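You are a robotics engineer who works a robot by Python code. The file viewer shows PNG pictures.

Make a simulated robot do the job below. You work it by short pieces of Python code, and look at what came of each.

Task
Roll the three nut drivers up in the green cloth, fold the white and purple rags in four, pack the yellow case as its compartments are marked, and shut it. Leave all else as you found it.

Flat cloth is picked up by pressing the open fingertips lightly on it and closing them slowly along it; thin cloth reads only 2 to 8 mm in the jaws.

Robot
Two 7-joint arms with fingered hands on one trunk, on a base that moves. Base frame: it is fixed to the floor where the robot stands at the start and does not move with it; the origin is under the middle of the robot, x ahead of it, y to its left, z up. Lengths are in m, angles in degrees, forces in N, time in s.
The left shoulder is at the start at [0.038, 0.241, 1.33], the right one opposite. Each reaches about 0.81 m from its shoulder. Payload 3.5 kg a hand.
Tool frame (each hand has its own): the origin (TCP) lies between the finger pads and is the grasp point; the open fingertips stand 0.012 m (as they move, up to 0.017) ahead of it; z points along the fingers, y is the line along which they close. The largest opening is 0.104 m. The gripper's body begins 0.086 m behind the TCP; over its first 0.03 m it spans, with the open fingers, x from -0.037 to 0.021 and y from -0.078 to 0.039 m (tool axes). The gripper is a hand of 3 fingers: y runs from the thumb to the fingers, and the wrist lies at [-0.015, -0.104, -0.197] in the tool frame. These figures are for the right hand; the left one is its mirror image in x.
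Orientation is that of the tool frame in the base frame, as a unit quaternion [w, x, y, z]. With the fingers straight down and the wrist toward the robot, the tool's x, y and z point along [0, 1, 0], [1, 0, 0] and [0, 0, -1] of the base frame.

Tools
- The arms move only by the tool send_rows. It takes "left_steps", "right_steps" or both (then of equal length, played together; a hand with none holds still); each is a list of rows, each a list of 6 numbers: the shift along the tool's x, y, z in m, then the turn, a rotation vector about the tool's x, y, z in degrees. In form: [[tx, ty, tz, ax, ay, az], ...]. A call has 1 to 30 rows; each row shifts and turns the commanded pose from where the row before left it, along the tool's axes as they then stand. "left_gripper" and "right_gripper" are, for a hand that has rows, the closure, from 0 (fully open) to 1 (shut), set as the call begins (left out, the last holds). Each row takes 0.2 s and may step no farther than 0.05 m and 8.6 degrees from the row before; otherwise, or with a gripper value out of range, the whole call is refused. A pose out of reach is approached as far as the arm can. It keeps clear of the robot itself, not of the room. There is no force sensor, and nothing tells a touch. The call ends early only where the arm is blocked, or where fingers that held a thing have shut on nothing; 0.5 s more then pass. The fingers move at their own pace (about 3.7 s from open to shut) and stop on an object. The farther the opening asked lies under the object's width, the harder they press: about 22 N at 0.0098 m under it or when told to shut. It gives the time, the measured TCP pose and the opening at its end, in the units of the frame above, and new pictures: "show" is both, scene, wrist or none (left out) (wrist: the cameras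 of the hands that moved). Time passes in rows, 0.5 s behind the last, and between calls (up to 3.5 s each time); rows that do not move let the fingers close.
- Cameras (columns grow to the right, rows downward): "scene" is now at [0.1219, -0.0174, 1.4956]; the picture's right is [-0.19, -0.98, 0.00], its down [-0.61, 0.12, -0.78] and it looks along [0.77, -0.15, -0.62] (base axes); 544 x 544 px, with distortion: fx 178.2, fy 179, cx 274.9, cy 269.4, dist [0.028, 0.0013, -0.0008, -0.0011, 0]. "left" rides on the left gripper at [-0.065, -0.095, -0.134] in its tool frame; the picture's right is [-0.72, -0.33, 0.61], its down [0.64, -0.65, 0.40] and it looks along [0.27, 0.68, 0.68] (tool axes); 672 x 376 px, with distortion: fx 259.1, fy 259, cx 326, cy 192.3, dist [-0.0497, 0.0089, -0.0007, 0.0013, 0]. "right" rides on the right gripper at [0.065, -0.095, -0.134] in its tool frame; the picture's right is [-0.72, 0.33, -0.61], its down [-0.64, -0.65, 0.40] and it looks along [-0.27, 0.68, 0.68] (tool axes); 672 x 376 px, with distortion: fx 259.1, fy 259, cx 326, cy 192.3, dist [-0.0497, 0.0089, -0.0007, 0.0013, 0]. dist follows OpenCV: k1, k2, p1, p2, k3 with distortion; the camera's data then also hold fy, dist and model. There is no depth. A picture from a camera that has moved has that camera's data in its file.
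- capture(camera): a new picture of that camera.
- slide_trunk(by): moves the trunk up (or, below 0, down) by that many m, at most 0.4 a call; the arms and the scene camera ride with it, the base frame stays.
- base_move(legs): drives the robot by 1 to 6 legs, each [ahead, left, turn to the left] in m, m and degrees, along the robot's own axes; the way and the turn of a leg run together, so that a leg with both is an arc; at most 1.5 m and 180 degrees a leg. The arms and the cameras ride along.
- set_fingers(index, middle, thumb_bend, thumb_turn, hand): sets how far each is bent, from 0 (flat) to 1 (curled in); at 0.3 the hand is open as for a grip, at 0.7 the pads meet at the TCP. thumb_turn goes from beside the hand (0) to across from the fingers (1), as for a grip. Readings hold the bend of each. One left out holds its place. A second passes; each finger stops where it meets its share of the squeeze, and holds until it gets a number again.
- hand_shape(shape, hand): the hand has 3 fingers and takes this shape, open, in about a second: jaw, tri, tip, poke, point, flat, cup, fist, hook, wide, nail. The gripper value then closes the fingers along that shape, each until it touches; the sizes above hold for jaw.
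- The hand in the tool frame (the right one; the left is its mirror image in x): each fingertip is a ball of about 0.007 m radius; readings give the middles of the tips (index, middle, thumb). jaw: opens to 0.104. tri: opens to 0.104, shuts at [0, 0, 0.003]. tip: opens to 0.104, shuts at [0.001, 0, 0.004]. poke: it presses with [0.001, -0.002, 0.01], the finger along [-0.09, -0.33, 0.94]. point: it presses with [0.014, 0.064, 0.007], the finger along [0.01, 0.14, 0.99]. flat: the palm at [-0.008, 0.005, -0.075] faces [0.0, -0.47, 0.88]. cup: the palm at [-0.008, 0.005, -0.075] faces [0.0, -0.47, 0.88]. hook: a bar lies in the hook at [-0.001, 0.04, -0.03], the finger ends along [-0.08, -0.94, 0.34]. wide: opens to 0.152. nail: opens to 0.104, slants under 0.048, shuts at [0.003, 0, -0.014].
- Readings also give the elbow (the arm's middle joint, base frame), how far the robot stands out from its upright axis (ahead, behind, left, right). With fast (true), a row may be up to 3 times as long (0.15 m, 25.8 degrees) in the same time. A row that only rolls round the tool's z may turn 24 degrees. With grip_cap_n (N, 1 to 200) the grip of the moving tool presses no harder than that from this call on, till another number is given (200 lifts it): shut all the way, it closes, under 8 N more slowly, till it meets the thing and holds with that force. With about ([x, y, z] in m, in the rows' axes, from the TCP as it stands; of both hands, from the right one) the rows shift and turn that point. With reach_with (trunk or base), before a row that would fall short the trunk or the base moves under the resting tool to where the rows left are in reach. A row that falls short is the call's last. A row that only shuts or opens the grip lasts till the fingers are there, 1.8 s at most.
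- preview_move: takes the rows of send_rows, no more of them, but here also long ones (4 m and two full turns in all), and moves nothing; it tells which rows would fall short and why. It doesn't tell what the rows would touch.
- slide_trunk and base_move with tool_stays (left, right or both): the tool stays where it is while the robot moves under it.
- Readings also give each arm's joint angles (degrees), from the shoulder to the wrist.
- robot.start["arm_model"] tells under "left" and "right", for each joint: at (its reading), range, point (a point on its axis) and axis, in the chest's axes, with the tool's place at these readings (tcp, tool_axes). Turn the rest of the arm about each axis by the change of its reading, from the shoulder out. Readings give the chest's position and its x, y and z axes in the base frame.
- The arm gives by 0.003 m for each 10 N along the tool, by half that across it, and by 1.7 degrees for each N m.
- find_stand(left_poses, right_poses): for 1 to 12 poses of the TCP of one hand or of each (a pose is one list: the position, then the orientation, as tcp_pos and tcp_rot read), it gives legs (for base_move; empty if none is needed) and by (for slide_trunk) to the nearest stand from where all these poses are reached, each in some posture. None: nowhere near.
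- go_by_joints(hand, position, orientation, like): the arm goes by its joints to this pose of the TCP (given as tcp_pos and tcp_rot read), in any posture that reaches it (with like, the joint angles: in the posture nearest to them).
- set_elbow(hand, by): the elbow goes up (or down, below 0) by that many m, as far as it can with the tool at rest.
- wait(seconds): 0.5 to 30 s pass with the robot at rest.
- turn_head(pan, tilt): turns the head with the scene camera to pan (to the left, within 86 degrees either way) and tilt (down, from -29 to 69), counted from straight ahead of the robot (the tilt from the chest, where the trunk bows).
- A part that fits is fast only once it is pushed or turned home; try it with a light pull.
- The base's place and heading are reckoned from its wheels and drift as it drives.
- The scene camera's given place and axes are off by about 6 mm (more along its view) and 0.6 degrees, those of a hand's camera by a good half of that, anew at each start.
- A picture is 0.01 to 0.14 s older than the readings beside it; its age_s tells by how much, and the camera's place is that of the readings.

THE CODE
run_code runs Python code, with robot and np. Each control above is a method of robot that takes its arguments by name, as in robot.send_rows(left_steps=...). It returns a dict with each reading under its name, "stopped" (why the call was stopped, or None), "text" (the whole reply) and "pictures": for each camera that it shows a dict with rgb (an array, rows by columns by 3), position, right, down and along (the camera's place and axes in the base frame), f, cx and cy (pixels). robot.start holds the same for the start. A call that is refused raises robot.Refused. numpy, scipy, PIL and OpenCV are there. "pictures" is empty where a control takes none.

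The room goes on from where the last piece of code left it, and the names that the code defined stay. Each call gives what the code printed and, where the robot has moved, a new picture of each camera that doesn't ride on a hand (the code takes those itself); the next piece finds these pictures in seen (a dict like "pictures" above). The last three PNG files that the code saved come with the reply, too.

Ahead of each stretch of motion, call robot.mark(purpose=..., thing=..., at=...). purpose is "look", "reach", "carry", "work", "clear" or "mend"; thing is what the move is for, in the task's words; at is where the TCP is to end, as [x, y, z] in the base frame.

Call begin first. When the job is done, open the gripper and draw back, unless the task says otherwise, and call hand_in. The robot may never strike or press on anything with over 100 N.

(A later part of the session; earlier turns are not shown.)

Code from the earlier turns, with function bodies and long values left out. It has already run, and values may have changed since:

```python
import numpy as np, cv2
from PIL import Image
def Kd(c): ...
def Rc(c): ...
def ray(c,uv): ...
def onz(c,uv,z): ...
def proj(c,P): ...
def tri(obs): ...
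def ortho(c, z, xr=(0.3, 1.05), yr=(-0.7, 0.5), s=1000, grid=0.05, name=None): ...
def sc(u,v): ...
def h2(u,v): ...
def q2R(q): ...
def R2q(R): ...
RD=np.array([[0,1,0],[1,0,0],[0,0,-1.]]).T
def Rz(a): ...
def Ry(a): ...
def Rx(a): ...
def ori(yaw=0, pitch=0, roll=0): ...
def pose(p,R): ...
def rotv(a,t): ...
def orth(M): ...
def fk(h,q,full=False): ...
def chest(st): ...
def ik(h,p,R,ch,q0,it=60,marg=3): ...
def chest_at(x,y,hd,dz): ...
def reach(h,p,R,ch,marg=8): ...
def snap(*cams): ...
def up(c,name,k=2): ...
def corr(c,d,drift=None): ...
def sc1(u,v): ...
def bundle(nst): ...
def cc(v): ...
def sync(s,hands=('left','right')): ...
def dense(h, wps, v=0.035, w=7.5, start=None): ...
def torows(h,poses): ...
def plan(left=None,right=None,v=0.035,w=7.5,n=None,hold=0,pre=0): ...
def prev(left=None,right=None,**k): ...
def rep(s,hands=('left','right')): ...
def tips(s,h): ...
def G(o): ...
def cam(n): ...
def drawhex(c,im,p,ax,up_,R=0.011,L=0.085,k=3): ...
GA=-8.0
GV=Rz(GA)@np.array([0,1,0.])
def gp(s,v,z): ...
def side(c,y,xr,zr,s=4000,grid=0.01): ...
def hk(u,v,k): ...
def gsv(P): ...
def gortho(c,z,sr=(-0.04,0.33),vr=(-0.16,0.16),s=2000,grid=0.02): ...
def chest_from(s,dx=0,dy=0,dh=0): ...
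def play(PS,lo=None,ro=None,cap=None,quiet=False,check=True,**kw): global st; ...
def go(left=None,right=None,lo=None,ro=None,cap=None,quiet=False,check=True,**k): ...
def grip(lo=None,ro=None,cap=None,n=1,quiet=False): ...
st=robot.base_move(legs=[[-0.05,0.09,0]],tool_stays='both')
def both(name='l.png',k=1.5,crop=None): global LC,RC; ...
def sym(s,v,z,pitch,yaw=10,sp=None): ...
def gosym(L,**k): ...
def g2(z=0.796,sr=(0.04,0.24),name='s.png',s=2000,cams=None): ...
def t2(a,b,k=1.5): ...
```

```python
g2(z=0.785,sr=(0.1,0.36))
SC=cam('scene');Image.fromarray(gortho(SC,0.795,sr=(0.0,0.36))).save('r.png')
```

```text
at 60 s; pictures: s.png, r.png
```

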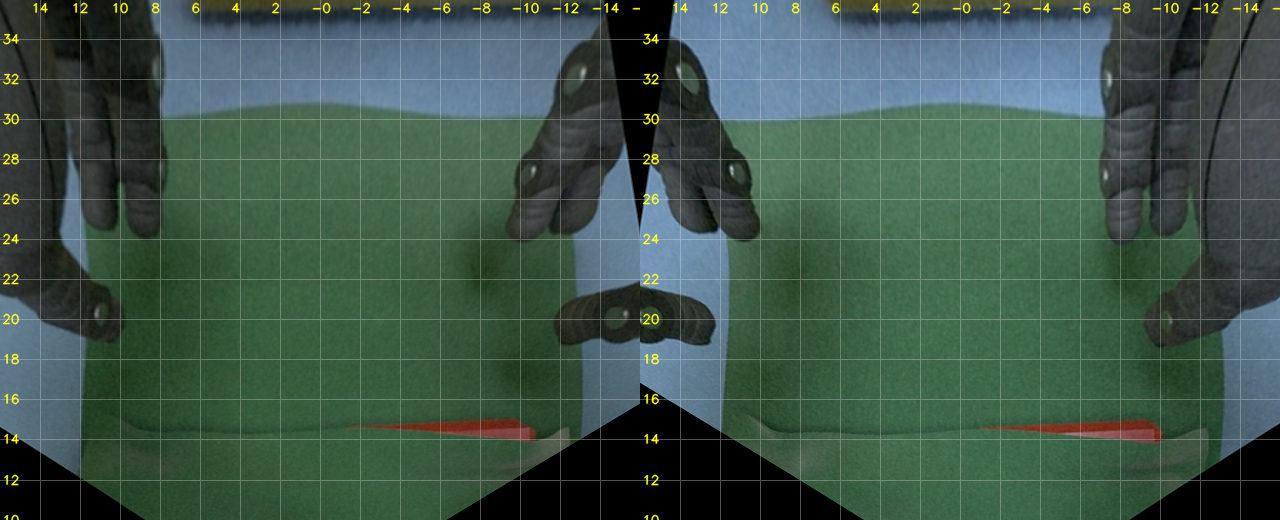

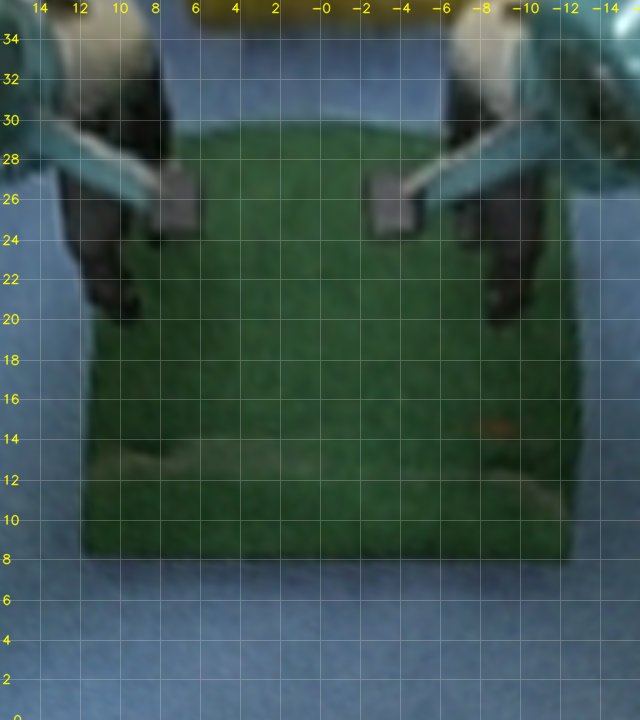

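```python
robot.mark(purpose='reach',thing='far hem of the green cloth',at=list(gp(0.2795,0.085,0.792)))
def gosym(L,dv=0,**k):
    W=[sym(*x) for x in L];sh=dv*GV
    return go([(w[0][0]+sh,)+w[0][1:] for w in W],[(w[1][0]+sh,)+w[1][1:] for w in W],**k)
gosym([(0.265,0.085,0.822,0,10,0.025),(0.2795,0.085,0.803,0,10,0.012),(0.2795,0.085,0.7918,0,10,0.004)],dv=-0.004)
print([np.r_[gsv(t),t[2]] for h in('left','right') for t in tips(st,h)])
both('r.png')
robot.mark(purpose='work',thing='green cloth, wound round the nut drivers',at=list(gp(0.06,0.085,0.80)))
gosym([(0.2705,0.0865,0.7918,0,10)],dv=-0.004,n=5,hold=3,lo=0,ro=0,cap=10)
both()
```

```text
t 62.3 stopped: None chest [0.1454, 0.0097, 1.2212]
left [0.7328, 0.0267, 0.7922] err mm [-0.1  0.7  0.4] deg [-0.2 -0.1 -0.2] open 0.0259 q [58.7, 12.9, -66.2, 59.9, 29.2, -51.2, 39.1]
right [0.7091, -0.1419, 0.7932] err mm [-0.1  0.4  1.4] deg [-0.2 -0.   0.3] open 0.027 q [50.6, 10.2, -50.3, 63.5, 18.1, -57.7, 34.3]
[array([0.2994, 0.0717, 0.7885]), array([0.3024, 0.0885, 0.7883]), array([0.2577, 0.0854, 0.7891]), array([ 0.2984, -0.0797,  0.7889]), array([ 0.3025, -0.096 ,  0.7899]), array([ 0.259 , -0.0923,  0.7905])]
t 64.4 stopped: None chest [0.1452, 0.0097, 1.2211]
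left [0.7238, 0.0296, 0.7922] err mm [-0.3  0.8  0.4] deg [-0.2 -0.1 -0.1] open 0.0 q [57.6, 14.6, -66.2, 63.7, 28.1, -52.7, 40.6]
right [0.6997, -0.1418, 0.7935] err mm [-0.4  0.8  1.7] deg [-0.1  0.1  0.3] open 0.0 q [49.8, 11.9, -51.7, 67.0, 18.2, -59.0, 36.2]
at 64 s; pictures: scene, r.png, l.png
```

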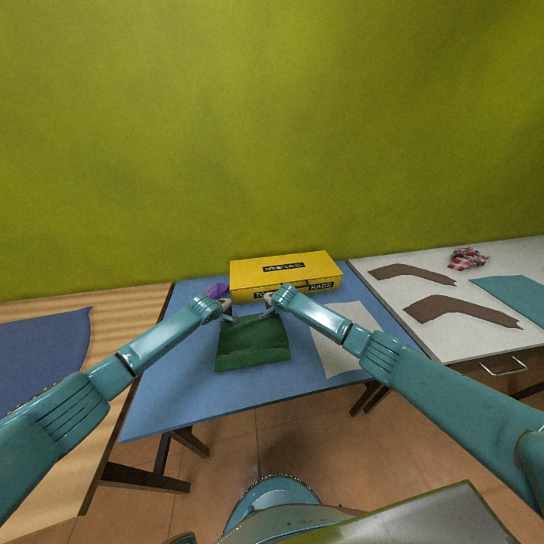

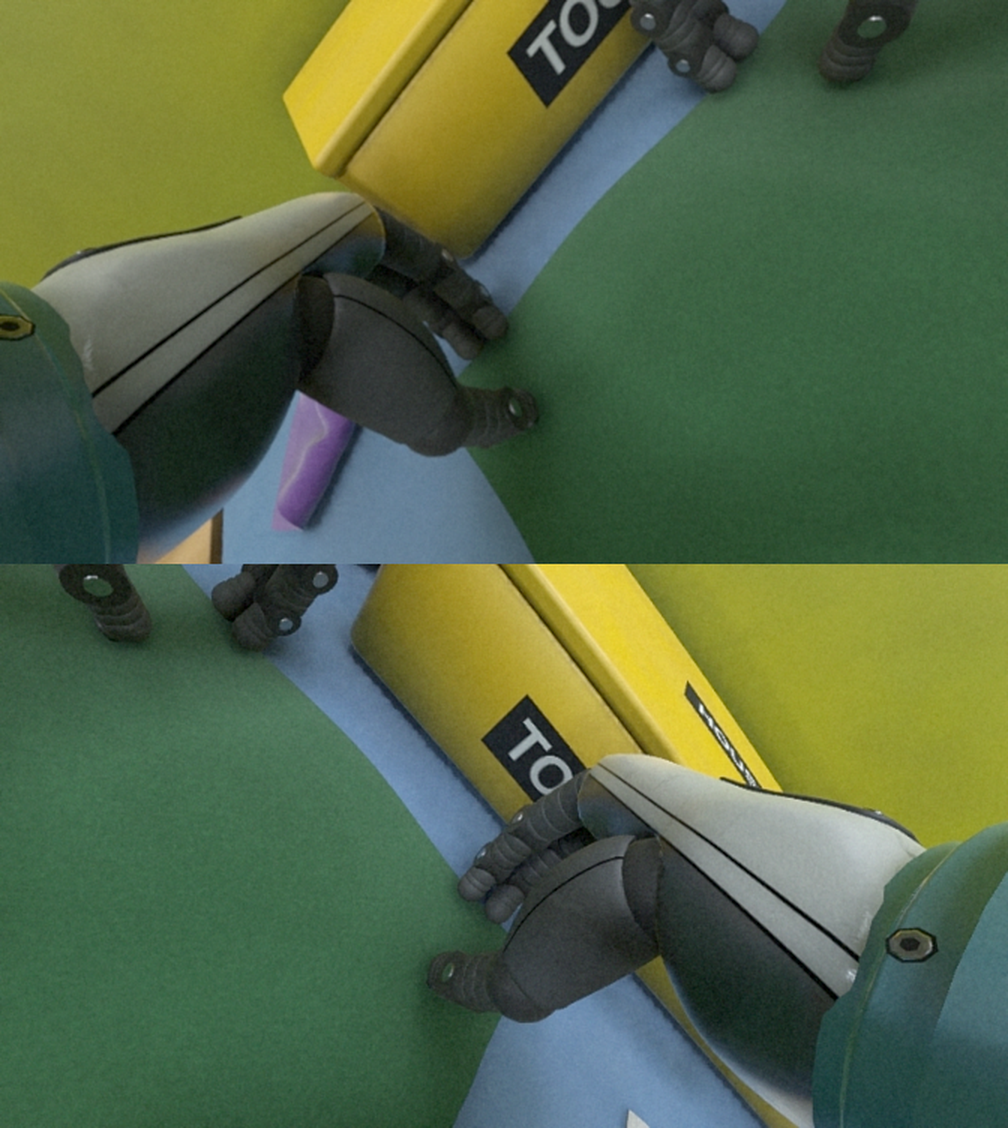

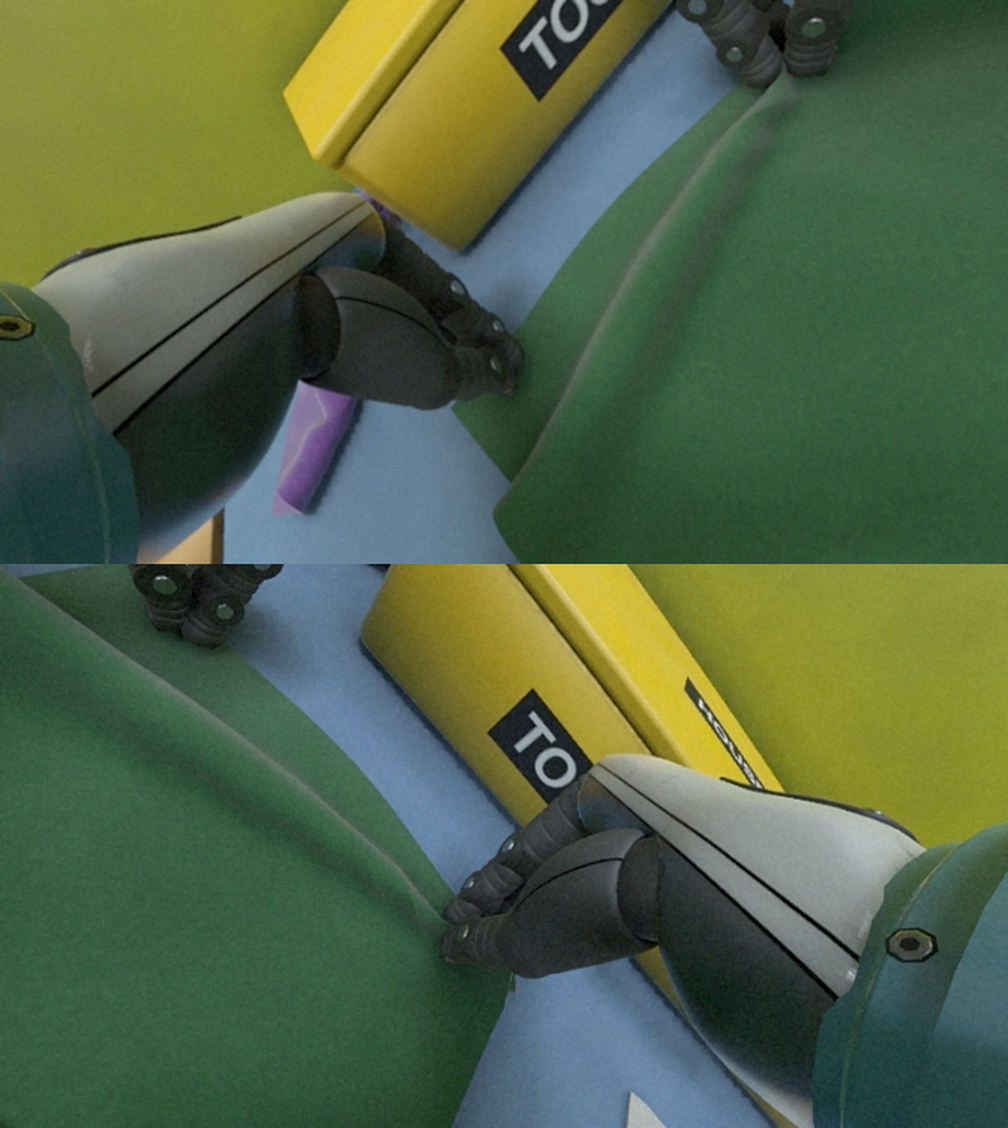

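```python
robot.mark(purpose='mend',thing='far hem of the green cloth',at=list(gp(0.277,0.081,0.7905)))
go(left=[(gp(0.278,0.081,0.7922),Rz(GA)@Ry(2)@Rz(-10)@RD)],n=5,lo=0.028)
go(left=[(gp(0.277,0.081,0.7905),Rz(GA)@Ry(-3)@Rz(-10)@RD)],n=2)
print([np.r_[gsv(t),t[2]] for t in tips(st,'left')])
both()
```

```text
t 65.7 stopped: None chest [0.1453, 0.0097, 1.2211]
left [0.7312, 0.0268, 0.7928] err mm [-0.2  0.6  0.6] deg [ 0.1 -0.3 -0.2] open 0.026 q [59.5, 12.1, -65.9, 58.4, 31.4, -52.5, 37.2]
t 66.6 stopped: None chest [0.1448, 0.0097, 1.2222]
left [0.7306, 0.027, 0.7927] err mm [0.2 0.6 2.2] deg [-0.1  0.  -0.2] open 0.0267 q [57.8, 14.6, -67.9, 63.3, 25.3, -49.8, 43.5]
[array([0.2974, 0.0717, 0.7895]), array([0.3001, 0.0891, 0.7905]), array([0.256 , 0.0861, 0.7889])]
at 67 s; pictures: scene, l.png
```

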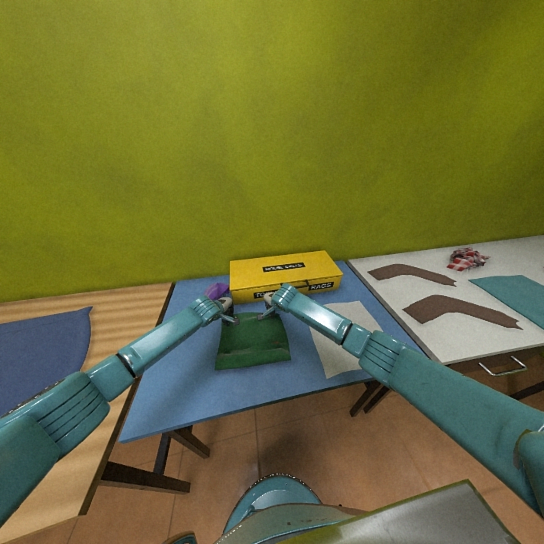

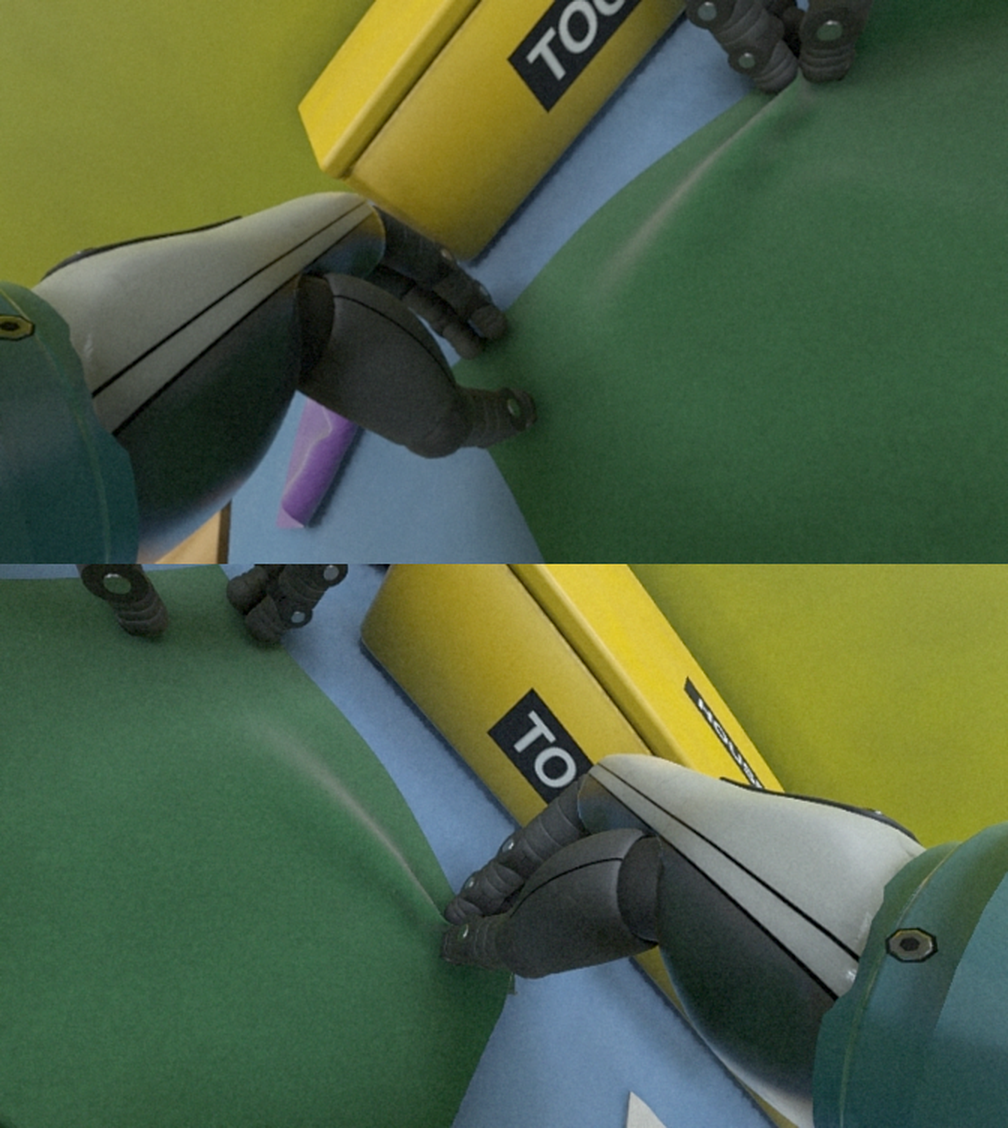

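```python
go(left=[(gp(0.269,0.0825,0.7905),None)],n=5,hold=3,lo=0,cap=10)
print([np.r_[gsv(t),t[2]] for t in tips(st,'left')])
both()
```

```text
t 68.5 stopped: None chest [0.1447, 0.0097, 1.2221]
left [0.7216, 0.0287, 0.7922] err mm [-1.1 -0.3  1.7] deg [-0.3  0.  -0.2] open 0.0 q [56.7, 16.0, -67.8, 66.7, 24.2, -51.1, 44.8]
[array([0.27  , 0.0758, 0.7878]), array([0.271 , 0.0926, 0.7885]), array([0.2651, 0.0839, 0.7875])]
at 69 s; pictures: scene, l.png
```

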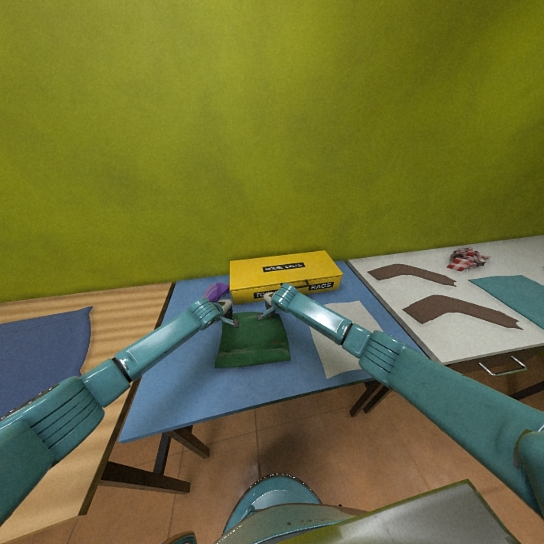

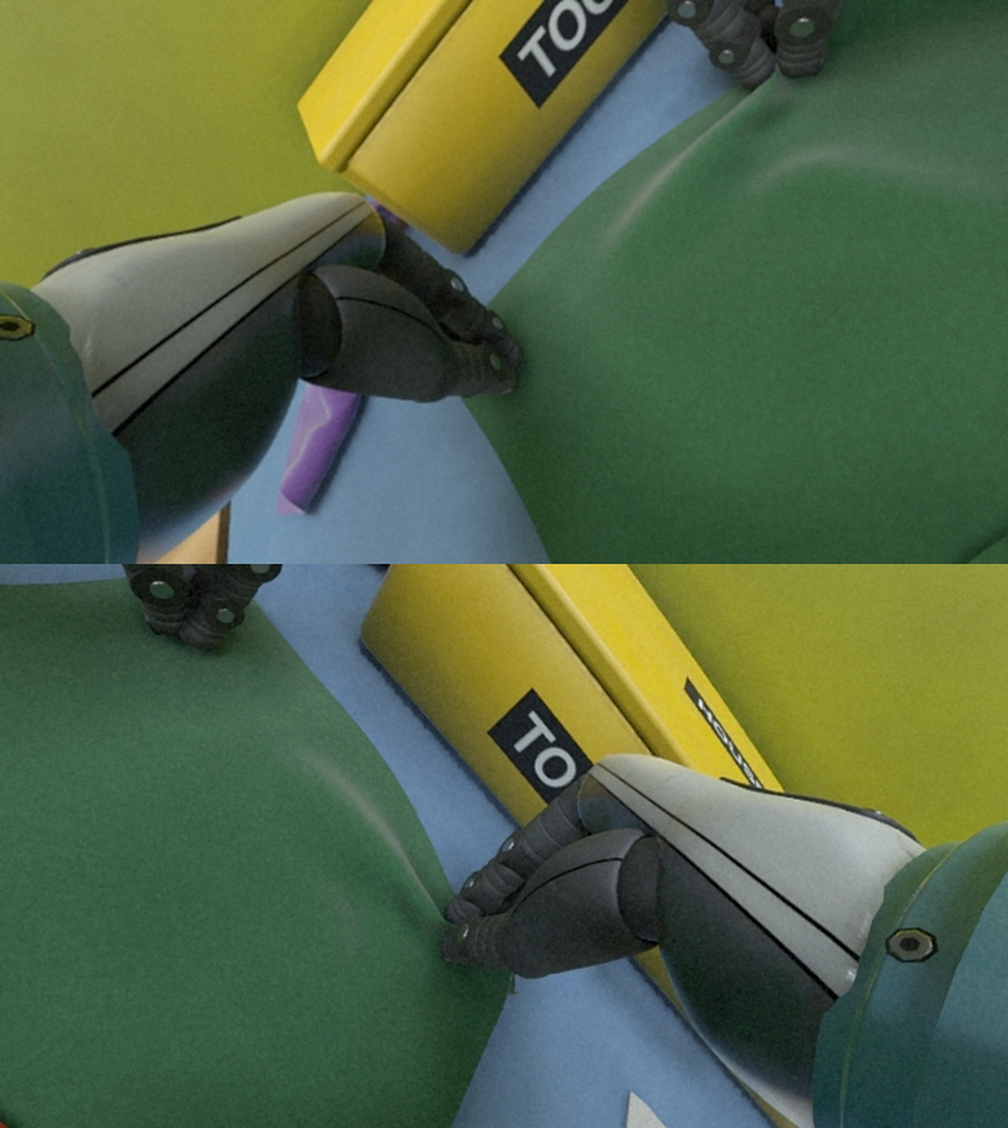

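```python
print(gsv(onz(RC,hk(255,600-564,1.5),0.785)),gsv(onz(LC,hk(492,302,1.5),0.785)))
go(left=[(gp(0.269,0.0825,0.798),None,0.004)],quiet=True)
RL_=Rz(GA)@Ry(-1.2)@Rz(-10)@RD
go(left=[(gp(0.274,0.081,0.798),RL_,0.001),(gp(0.274,0.081,0.7895),None,0.003)],lo=0.042)
print([np.r_[gsv(t),t[2]] for t in tips(st,'left')],st['left_fingertips'])
go(left=[(gp(0.264,0.083,0.7895),None)],n=8,hold=3,lo=0,cap=10)
print([np.r_[gsv(t),t[2]] for t in tips(st,'left')])
both()
```

```text
[0.3113 0.0933] [0.3072 0.0683]
t 72.0 stopped: None chest [0.1446, 0.0098, 1.2222]
left [0.7277, 0.0269, 0.7921] err mm [0.3 0.1 2.6] deg [ 0.  -0.3 -0.2] open 0.0415 q [58.0, 14.1, -67.4, 62.7, 26.8, -51.0, 42.0]
[array([0.3013, 0.07  , 0.7889]), array([0.3037, 0.0874, 0.7893]), array([0.2458, 0.0863, 0.7882])] [[-0.0062, 0.0285, 0.0039], [0.0114, 0.0278, 0.0036], [0.0, -0.029, 0.0031]]
t 74.7 stopped: None chest [0.1446, 0.0097, 1.2221]
left [0.7174, 0.0296, 0.7923] err mm [-0.4 -0.6  2.8] deg [-0.1 -0.4 -0.2] open 0.0 q [56.6, 16.0, -67.3, 67.0, 25.4, -52.7, 43.7]
[array([0.2641, 0.0755, 0.7883]), array([0.2649, 0.0933, 0.788 ]), array([0.2584, 0.0844, 0.7884])]
at 75 s; pictures: scene, l.png
```

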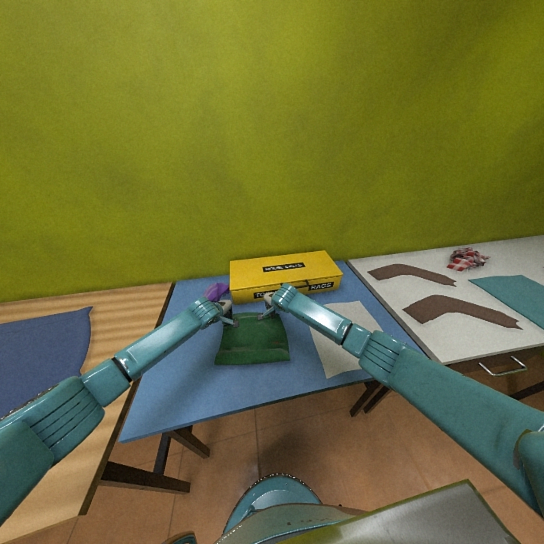

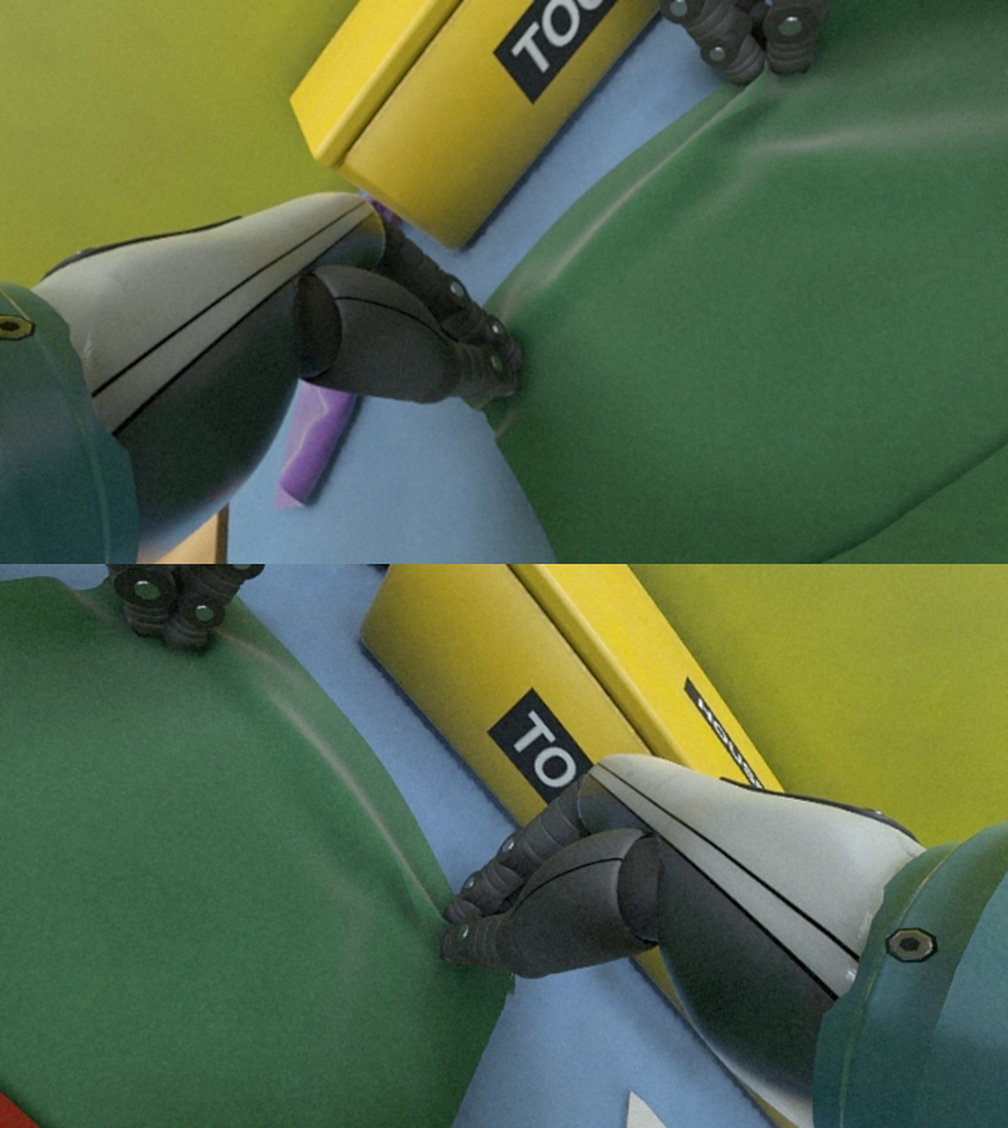

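```python
robot.mark(purpose='work',thing='green cloth, wound round the nut drivers',at=list(gp(0.06,0.085,0.80)))
go([(gp(0.262,0.083,0.805),None,0.006),(gp(0.254,0.083,0.828),None,0.01)],[(gp(0.268,-0.089,0.805),None,0.006),(gp(0.258,-0.088,0.828),None,0.01)])
both();SC=cam('scene');Image.fromarray(gortho(SC,0.795,sr=(0.0,0.36))).save('r.png')
```

```text
t 76.6 stopped: None chest [0.1454, 0.0097, 1.2221]
left [0.7075, 0.0321, 0.8279] err mm [-0.4  0.6 -0.1] deg [ 0.1 -0.4 -0.2] open 0.0 q [57.5, 19.4, -65.9, 76.7, 26.2, -60.0, 44.8]
right [0.6878, -0.1379, 0.8293] err mm [-0.2  0.5  1.3] deg [-0.2  0.1  0.1] open 0.0 q [49.6, 14.3, -50.6, 76.7, 18.5, -66.8, 37.5]
at 78 s; pictures: scene, l.png, r.png
```

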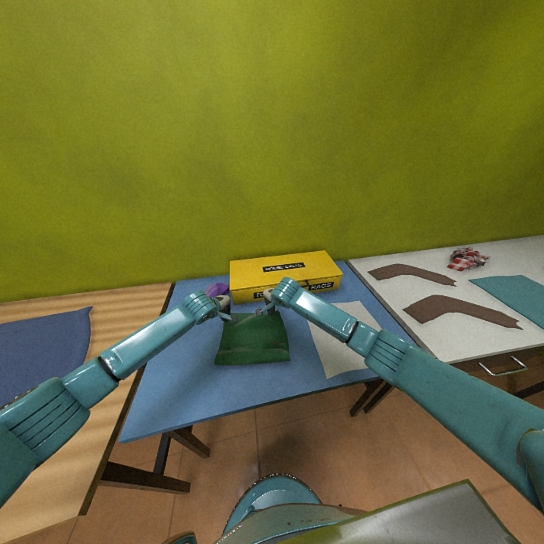

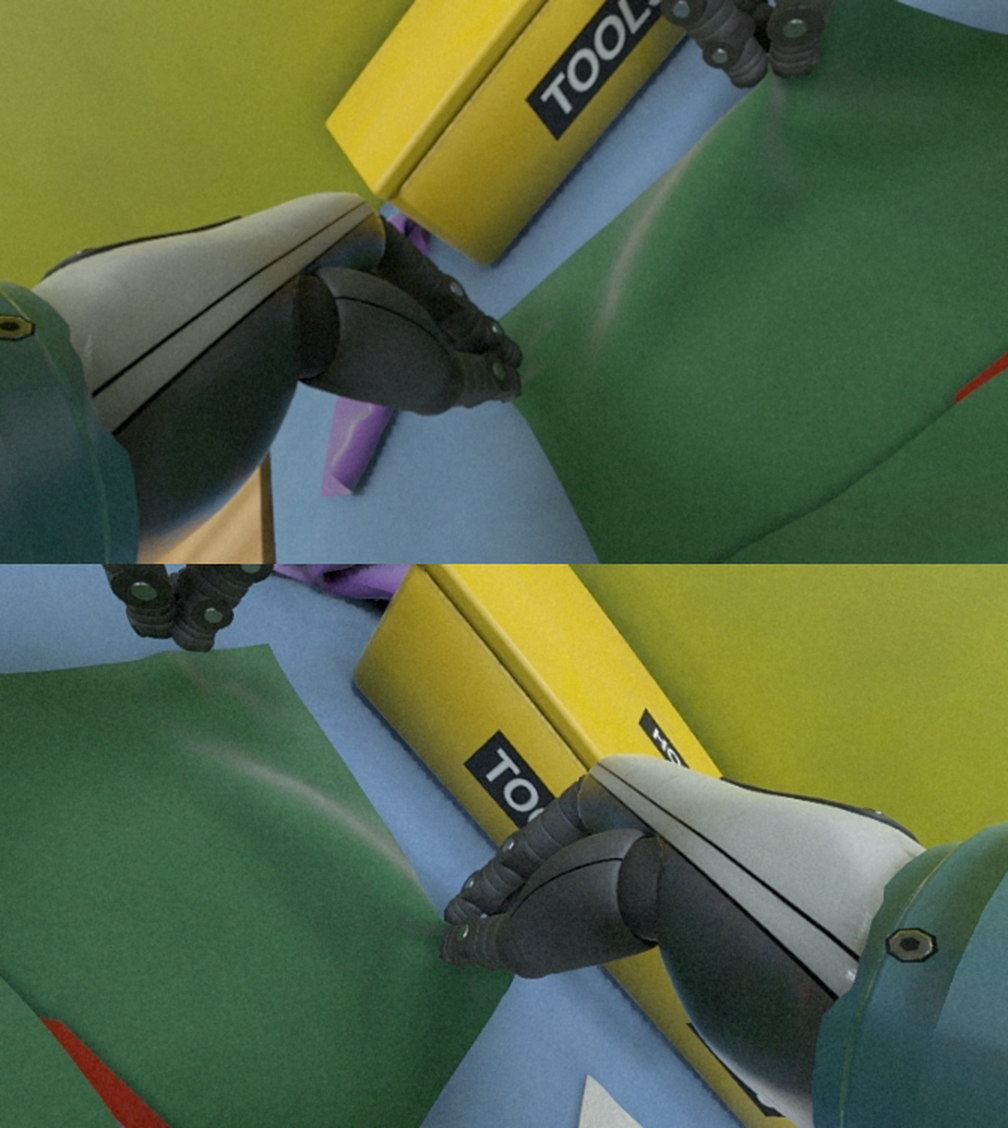

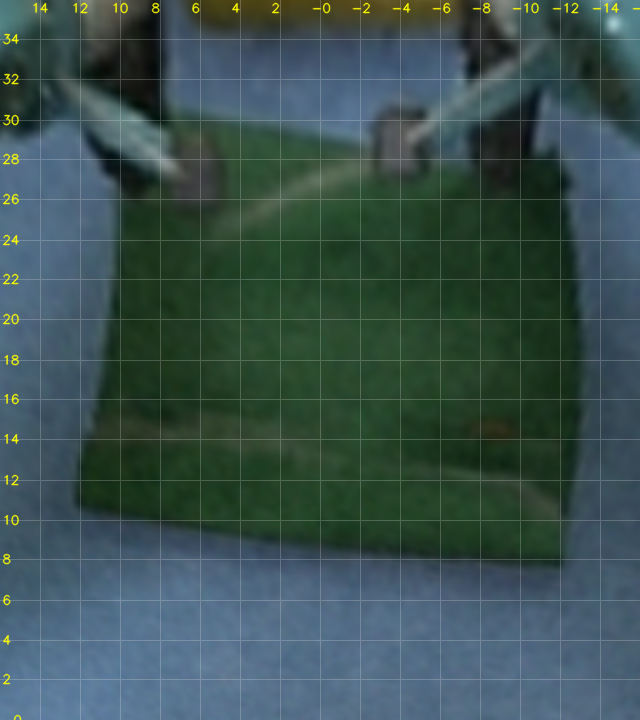

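```python
g2(z=0.784,sr=(0.1,0.36))
t2((957,402),(45,1020))
```

```text
[ 0.1489 -0.0099  0.796 ] [0.0002, 0.0002]
at 78 s; pictures: s.png
```

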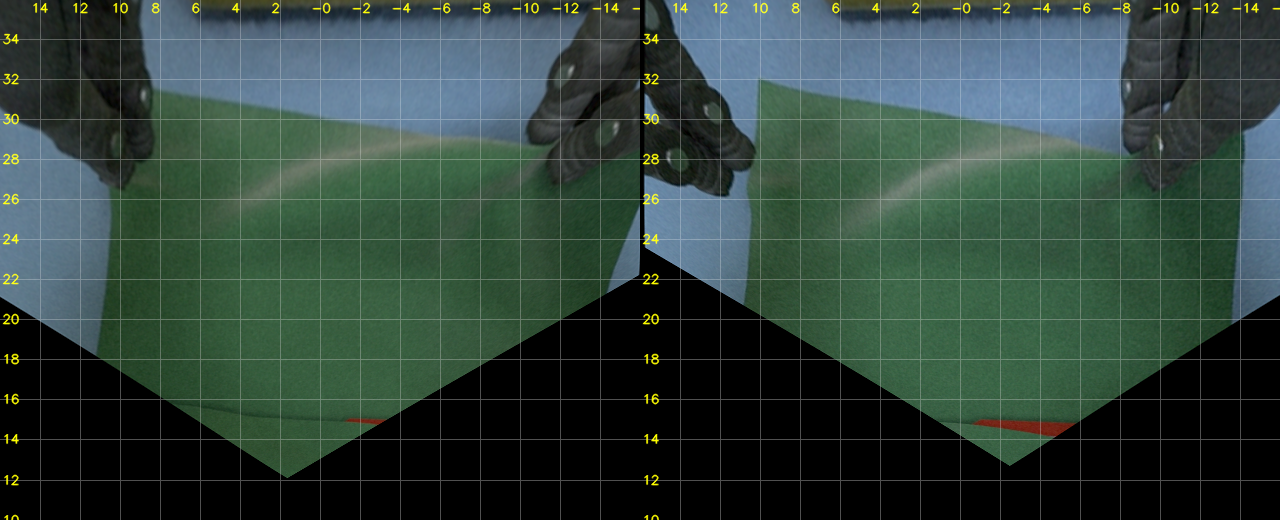

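```python
robot.mark(purpose='mend',thing='far hem of the green cloth',at=list(gp(0.277,0.072,0.7895)))
RL_=Rz(GA)@Ry(1.0)@Rz(-10)@RD
go(left=[(gp(0.288,0.07,0.815),RL_,0.007),(gp(0.292,0.07,0.80),None,0.008),(gp(0.292,0.07,0.7895),None,0.004)],lo=0.034)
print([np.r_[gsv(t),t[2]] for t in tips(st,'left')])
go(left=[(gp(0.283,0.0715,0.7895),None)],n=4,lo=0.016,cap=10)
print([np.r_[gsv(t),t[2]] for t in tips(st,'left')])
both()
```

```text
t 81.1 stopped: None chest [0.1448, 0.0098, 1.2222]
left [0.7434, 0.0134, 0.7915] err mm [-0.3  0.   2. ] deg [ 0.  -0.4 -0.2] open 0.0338 q [60.6, 7.9, -65.5, 51.2, 30.7, -49.3, 35.7]
[array([0.3142, 0.0604, 0.7876]), array([0.3176, 0.0763, 0.787 ]), array([0.2674, 0.0743, 0.7891])]
t 82.4 stopped: None chest [0.1452, 0.0097, 1.2219]
left [0.7344, 0.0165, 0.7902] err mm [-0.6  0.4  0.7] deg [ 0.1 -0.2 -0.2] open 0.0166 q [60.3, 10.3, -67.8, 55.7, 30.7, -50.6, 38.8]
[array([0.2906, 0.064 , 0.7886]), array([0.2973, 0.0806, 0.788 ]), array([0.2763, 0.0723, 0.7902])]
at 83 s; pictures: scene, l.png
```

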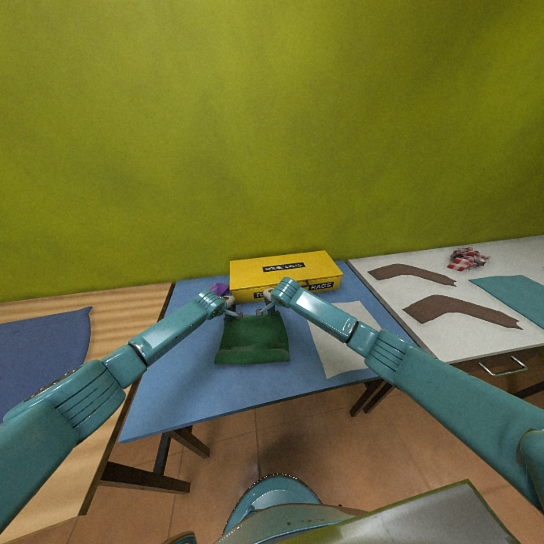

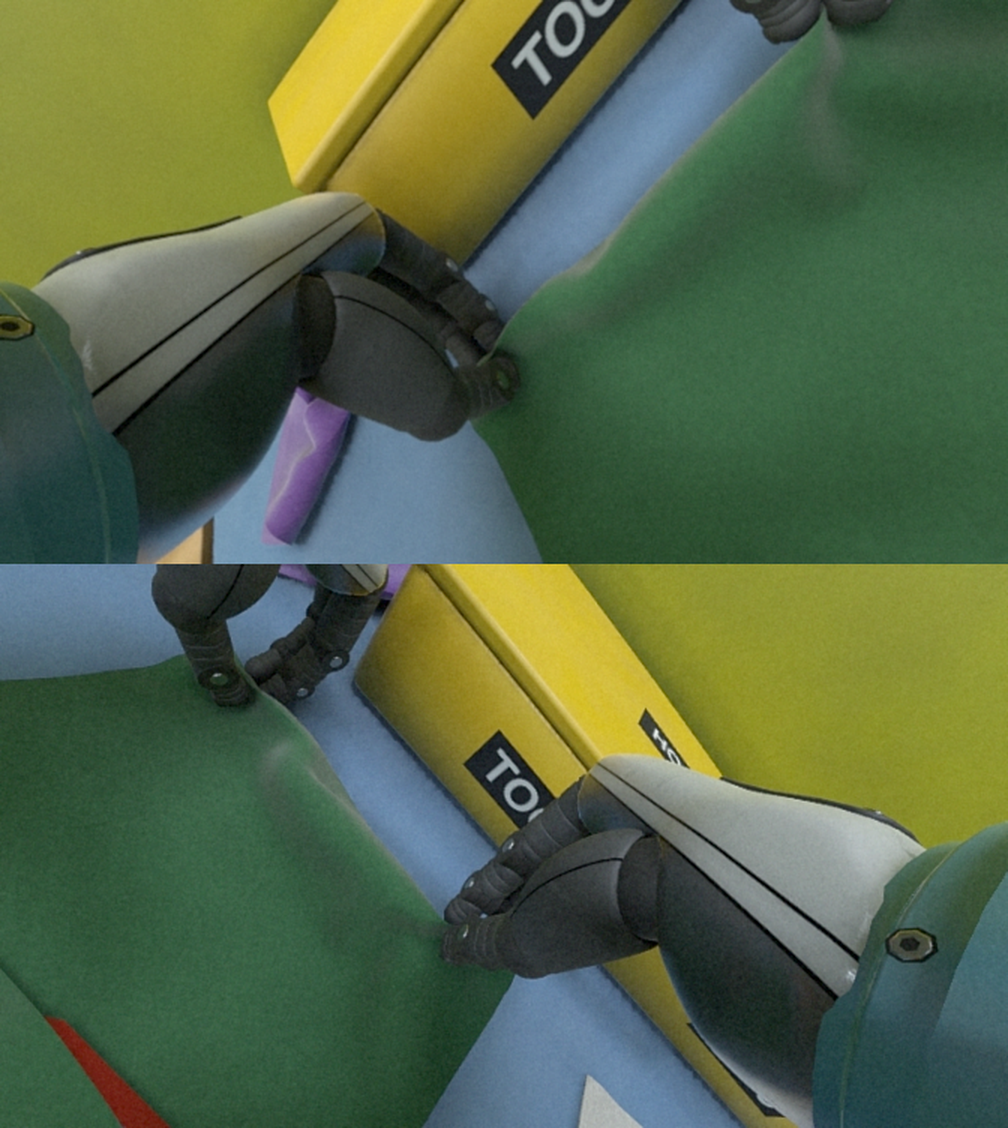

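```python
go(left=[(gp(0.279,0.072,0.790),None)],n=3,hold=2,lo=0,cap=12,quiet=True)
robot.mark(purpose='work',thing='green cloth, wound round the nut drivers',at=list(gp(0.06,0.085,0.80)))
def O(p,yaw): return Rz(GA)@Ry(-p)@Rz(yaw)@RD
go([(gp(0.276,0.072,0.805),None,0.007),(gp(0.262,0.074,0.845),O(3,-10),0.015),(gp(0.225,0.078,0.882),O(7,-10),0.018)],[(gp(0.256,-0.088,0.832),None,0.002),(gp(0.248,-0.088,0.848),O(3,10),0.006),(gp(0.212,-0.088,0.882),O(7,10),0.018)])
both()
```

```text
t 86.7 stopped: None chest [0.1459, 0.0097, 1.2213]
left [0.678, 0.0314, 0.8815] err mm [-0.5  0.8 -0.5] deg [ 0.2 -0.3  0.1] open 0.0055 q [57.6, 25.5, -66.7, 95.7, 20.5, -69.1, 53.2]
right [0.6422, -0.1315, 0.8822] err mm [-0.3  0.4  0.2] deg [0.2 0.  0.1] open 0.0 q [44.6, 21.1, -51.1, 100.9, 11.8, -76.8, 45.1]
at 87 s; pictures: scene, l.png
```

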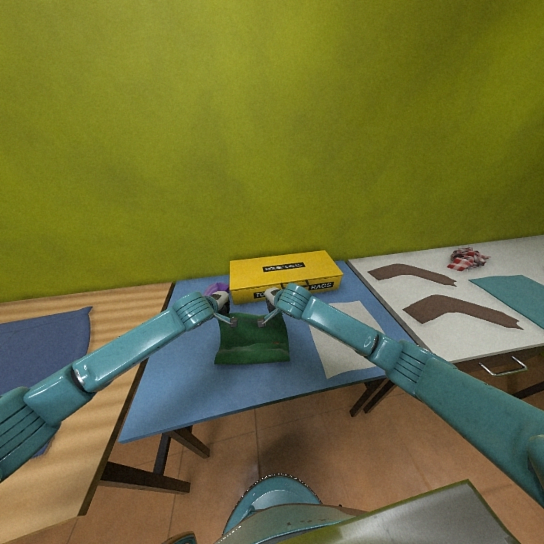

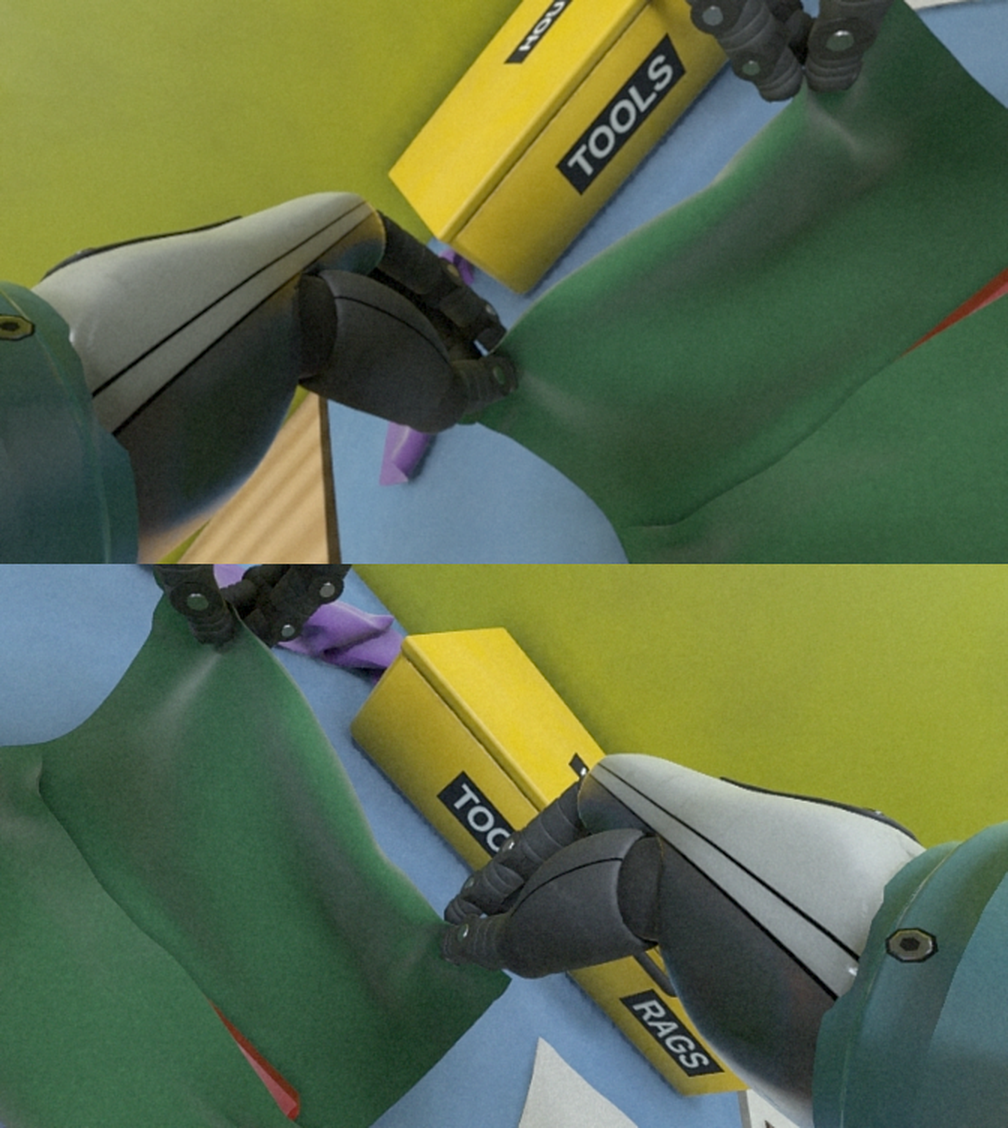

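```python
go([(gp(0.165,0.078,0.898),O(10,-10),0.02),(gp(0.10,0.079,0.865),O(15,-10),0.02),(gp(0.066,0.080,0.812),O(18,-10),0.012)],
   [(gp(0.152,-0.088,0.898),O(10,10),0.02),(gp(0.088,-0.088,0.865),O(15,10),0.02),(gp(0.054,-0.088,0.812),O(18,10),0.012)])
both();g2(z=0.80,sr=(0.0,0.2))
```

```text
t 89.9 stopped: None chest [0.1454, 0.0096, 1.2218]
left [0.5202, 0.055, 0.8114] err mm [-1.1  0.3 -0.6] deg [-0.  -0.2  0. ] open 0.0055 q [33.4, 35.7, -78.2, 120.6, -19.8, -73.8, 73.7]
right [0.4856, -0.1098, 0.812] err mm [-0.4  0.2 -0. ] deg [-0.2 -0.2 -0.1] open 0.0 q [18.7, 30.1, -65.4, 122.0, -26.8, -75.0, 64.4]
at 90 s; pictures: scene, l.png, s.png
```

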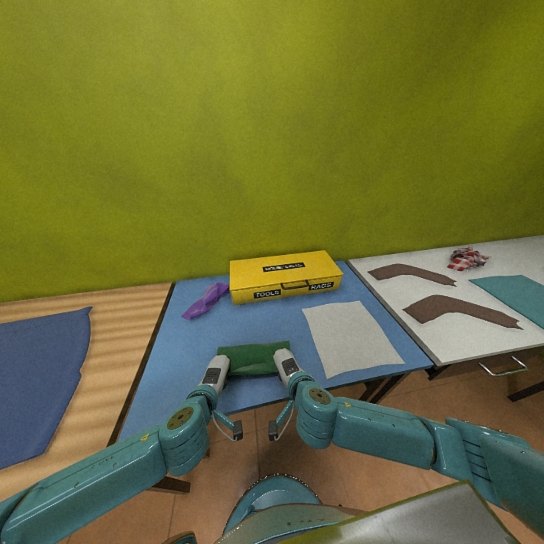

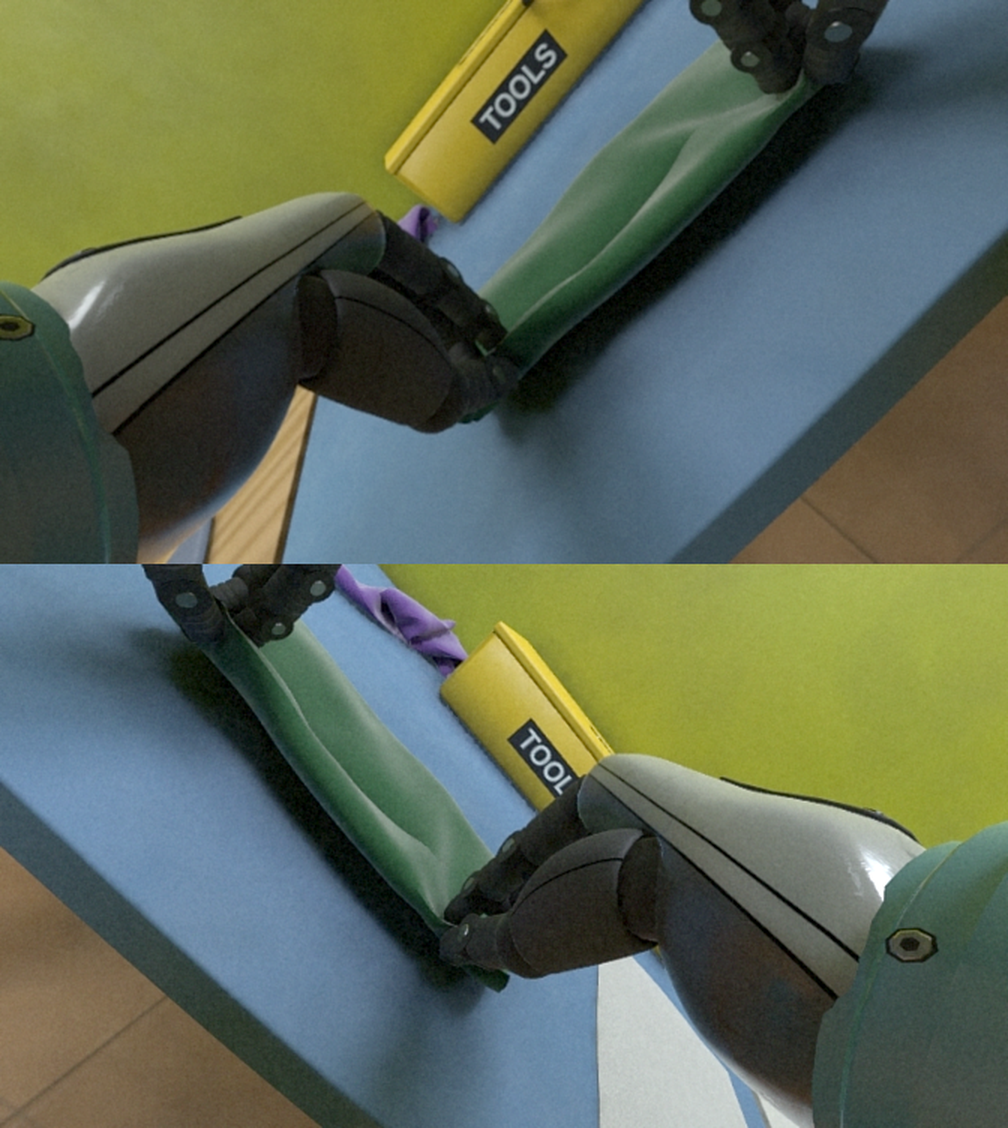

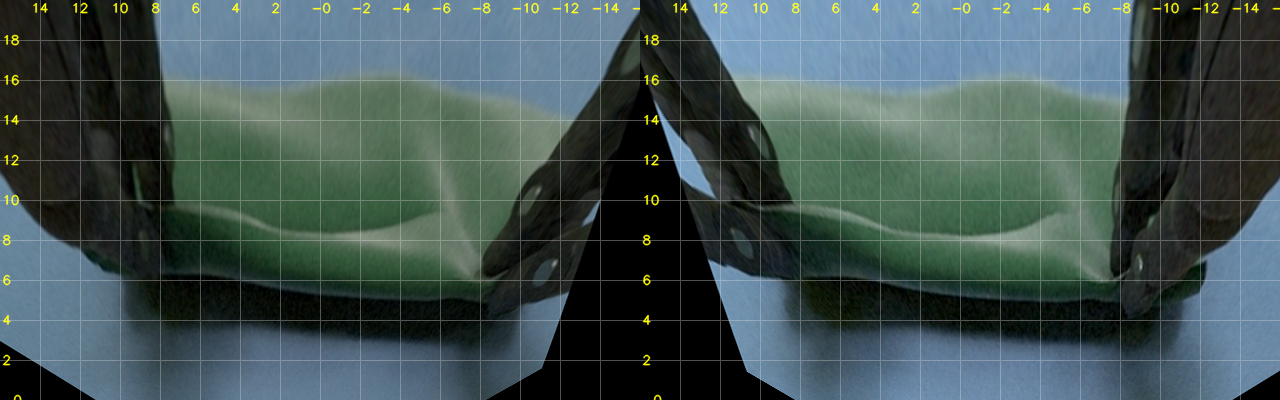

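```python
go([(gp(0.052,0.080,0.808),O(14,-10),0.003),(gp(0.022,0.080,0.802),O(4,-10),0.008),(gp(0.012,0.082,0.815),O(0,-10),0.01),(gp(0.04,0.085,0.85),O(-3,-10),0.02)],
   [(gp(0.040,-0.088,0.808),O(14,10),0.003),(gp(0.010,-0.088,0.802),O(4,10),0.008),(gp(0.002,-0.088,0.815),O(0,10),0.01),(gp(0.035,-0.088,0.85),O(-3,10),0.02)],lo=0.03,ro=0.03)
both();g2(z=0.796,sr=(0.0,0.2))
```

```text
t 93.0 stopped: None chest [0.1451, 0.0097, 1.2212]
left [0.4953, 0.0637, 0.8504] err mm [-0.9  0.4  0.4] deg [ 0.  -0.1 -0.1] open 0.0298 q [42.8, 35.7, -70.3, 127.6, 15.9, -87.4, 64.9]
right [0.4667, -0.1072, 0.851] err mm [-0.5  0.1  1. ] deg [-0.2 -0.1  0. ] open 0.0303 q [27.5, 26.5, -56.2, 128.4, 5.6, -95.0, 54.4]
at 93 s; pictures: scene, l.png, s.png
```

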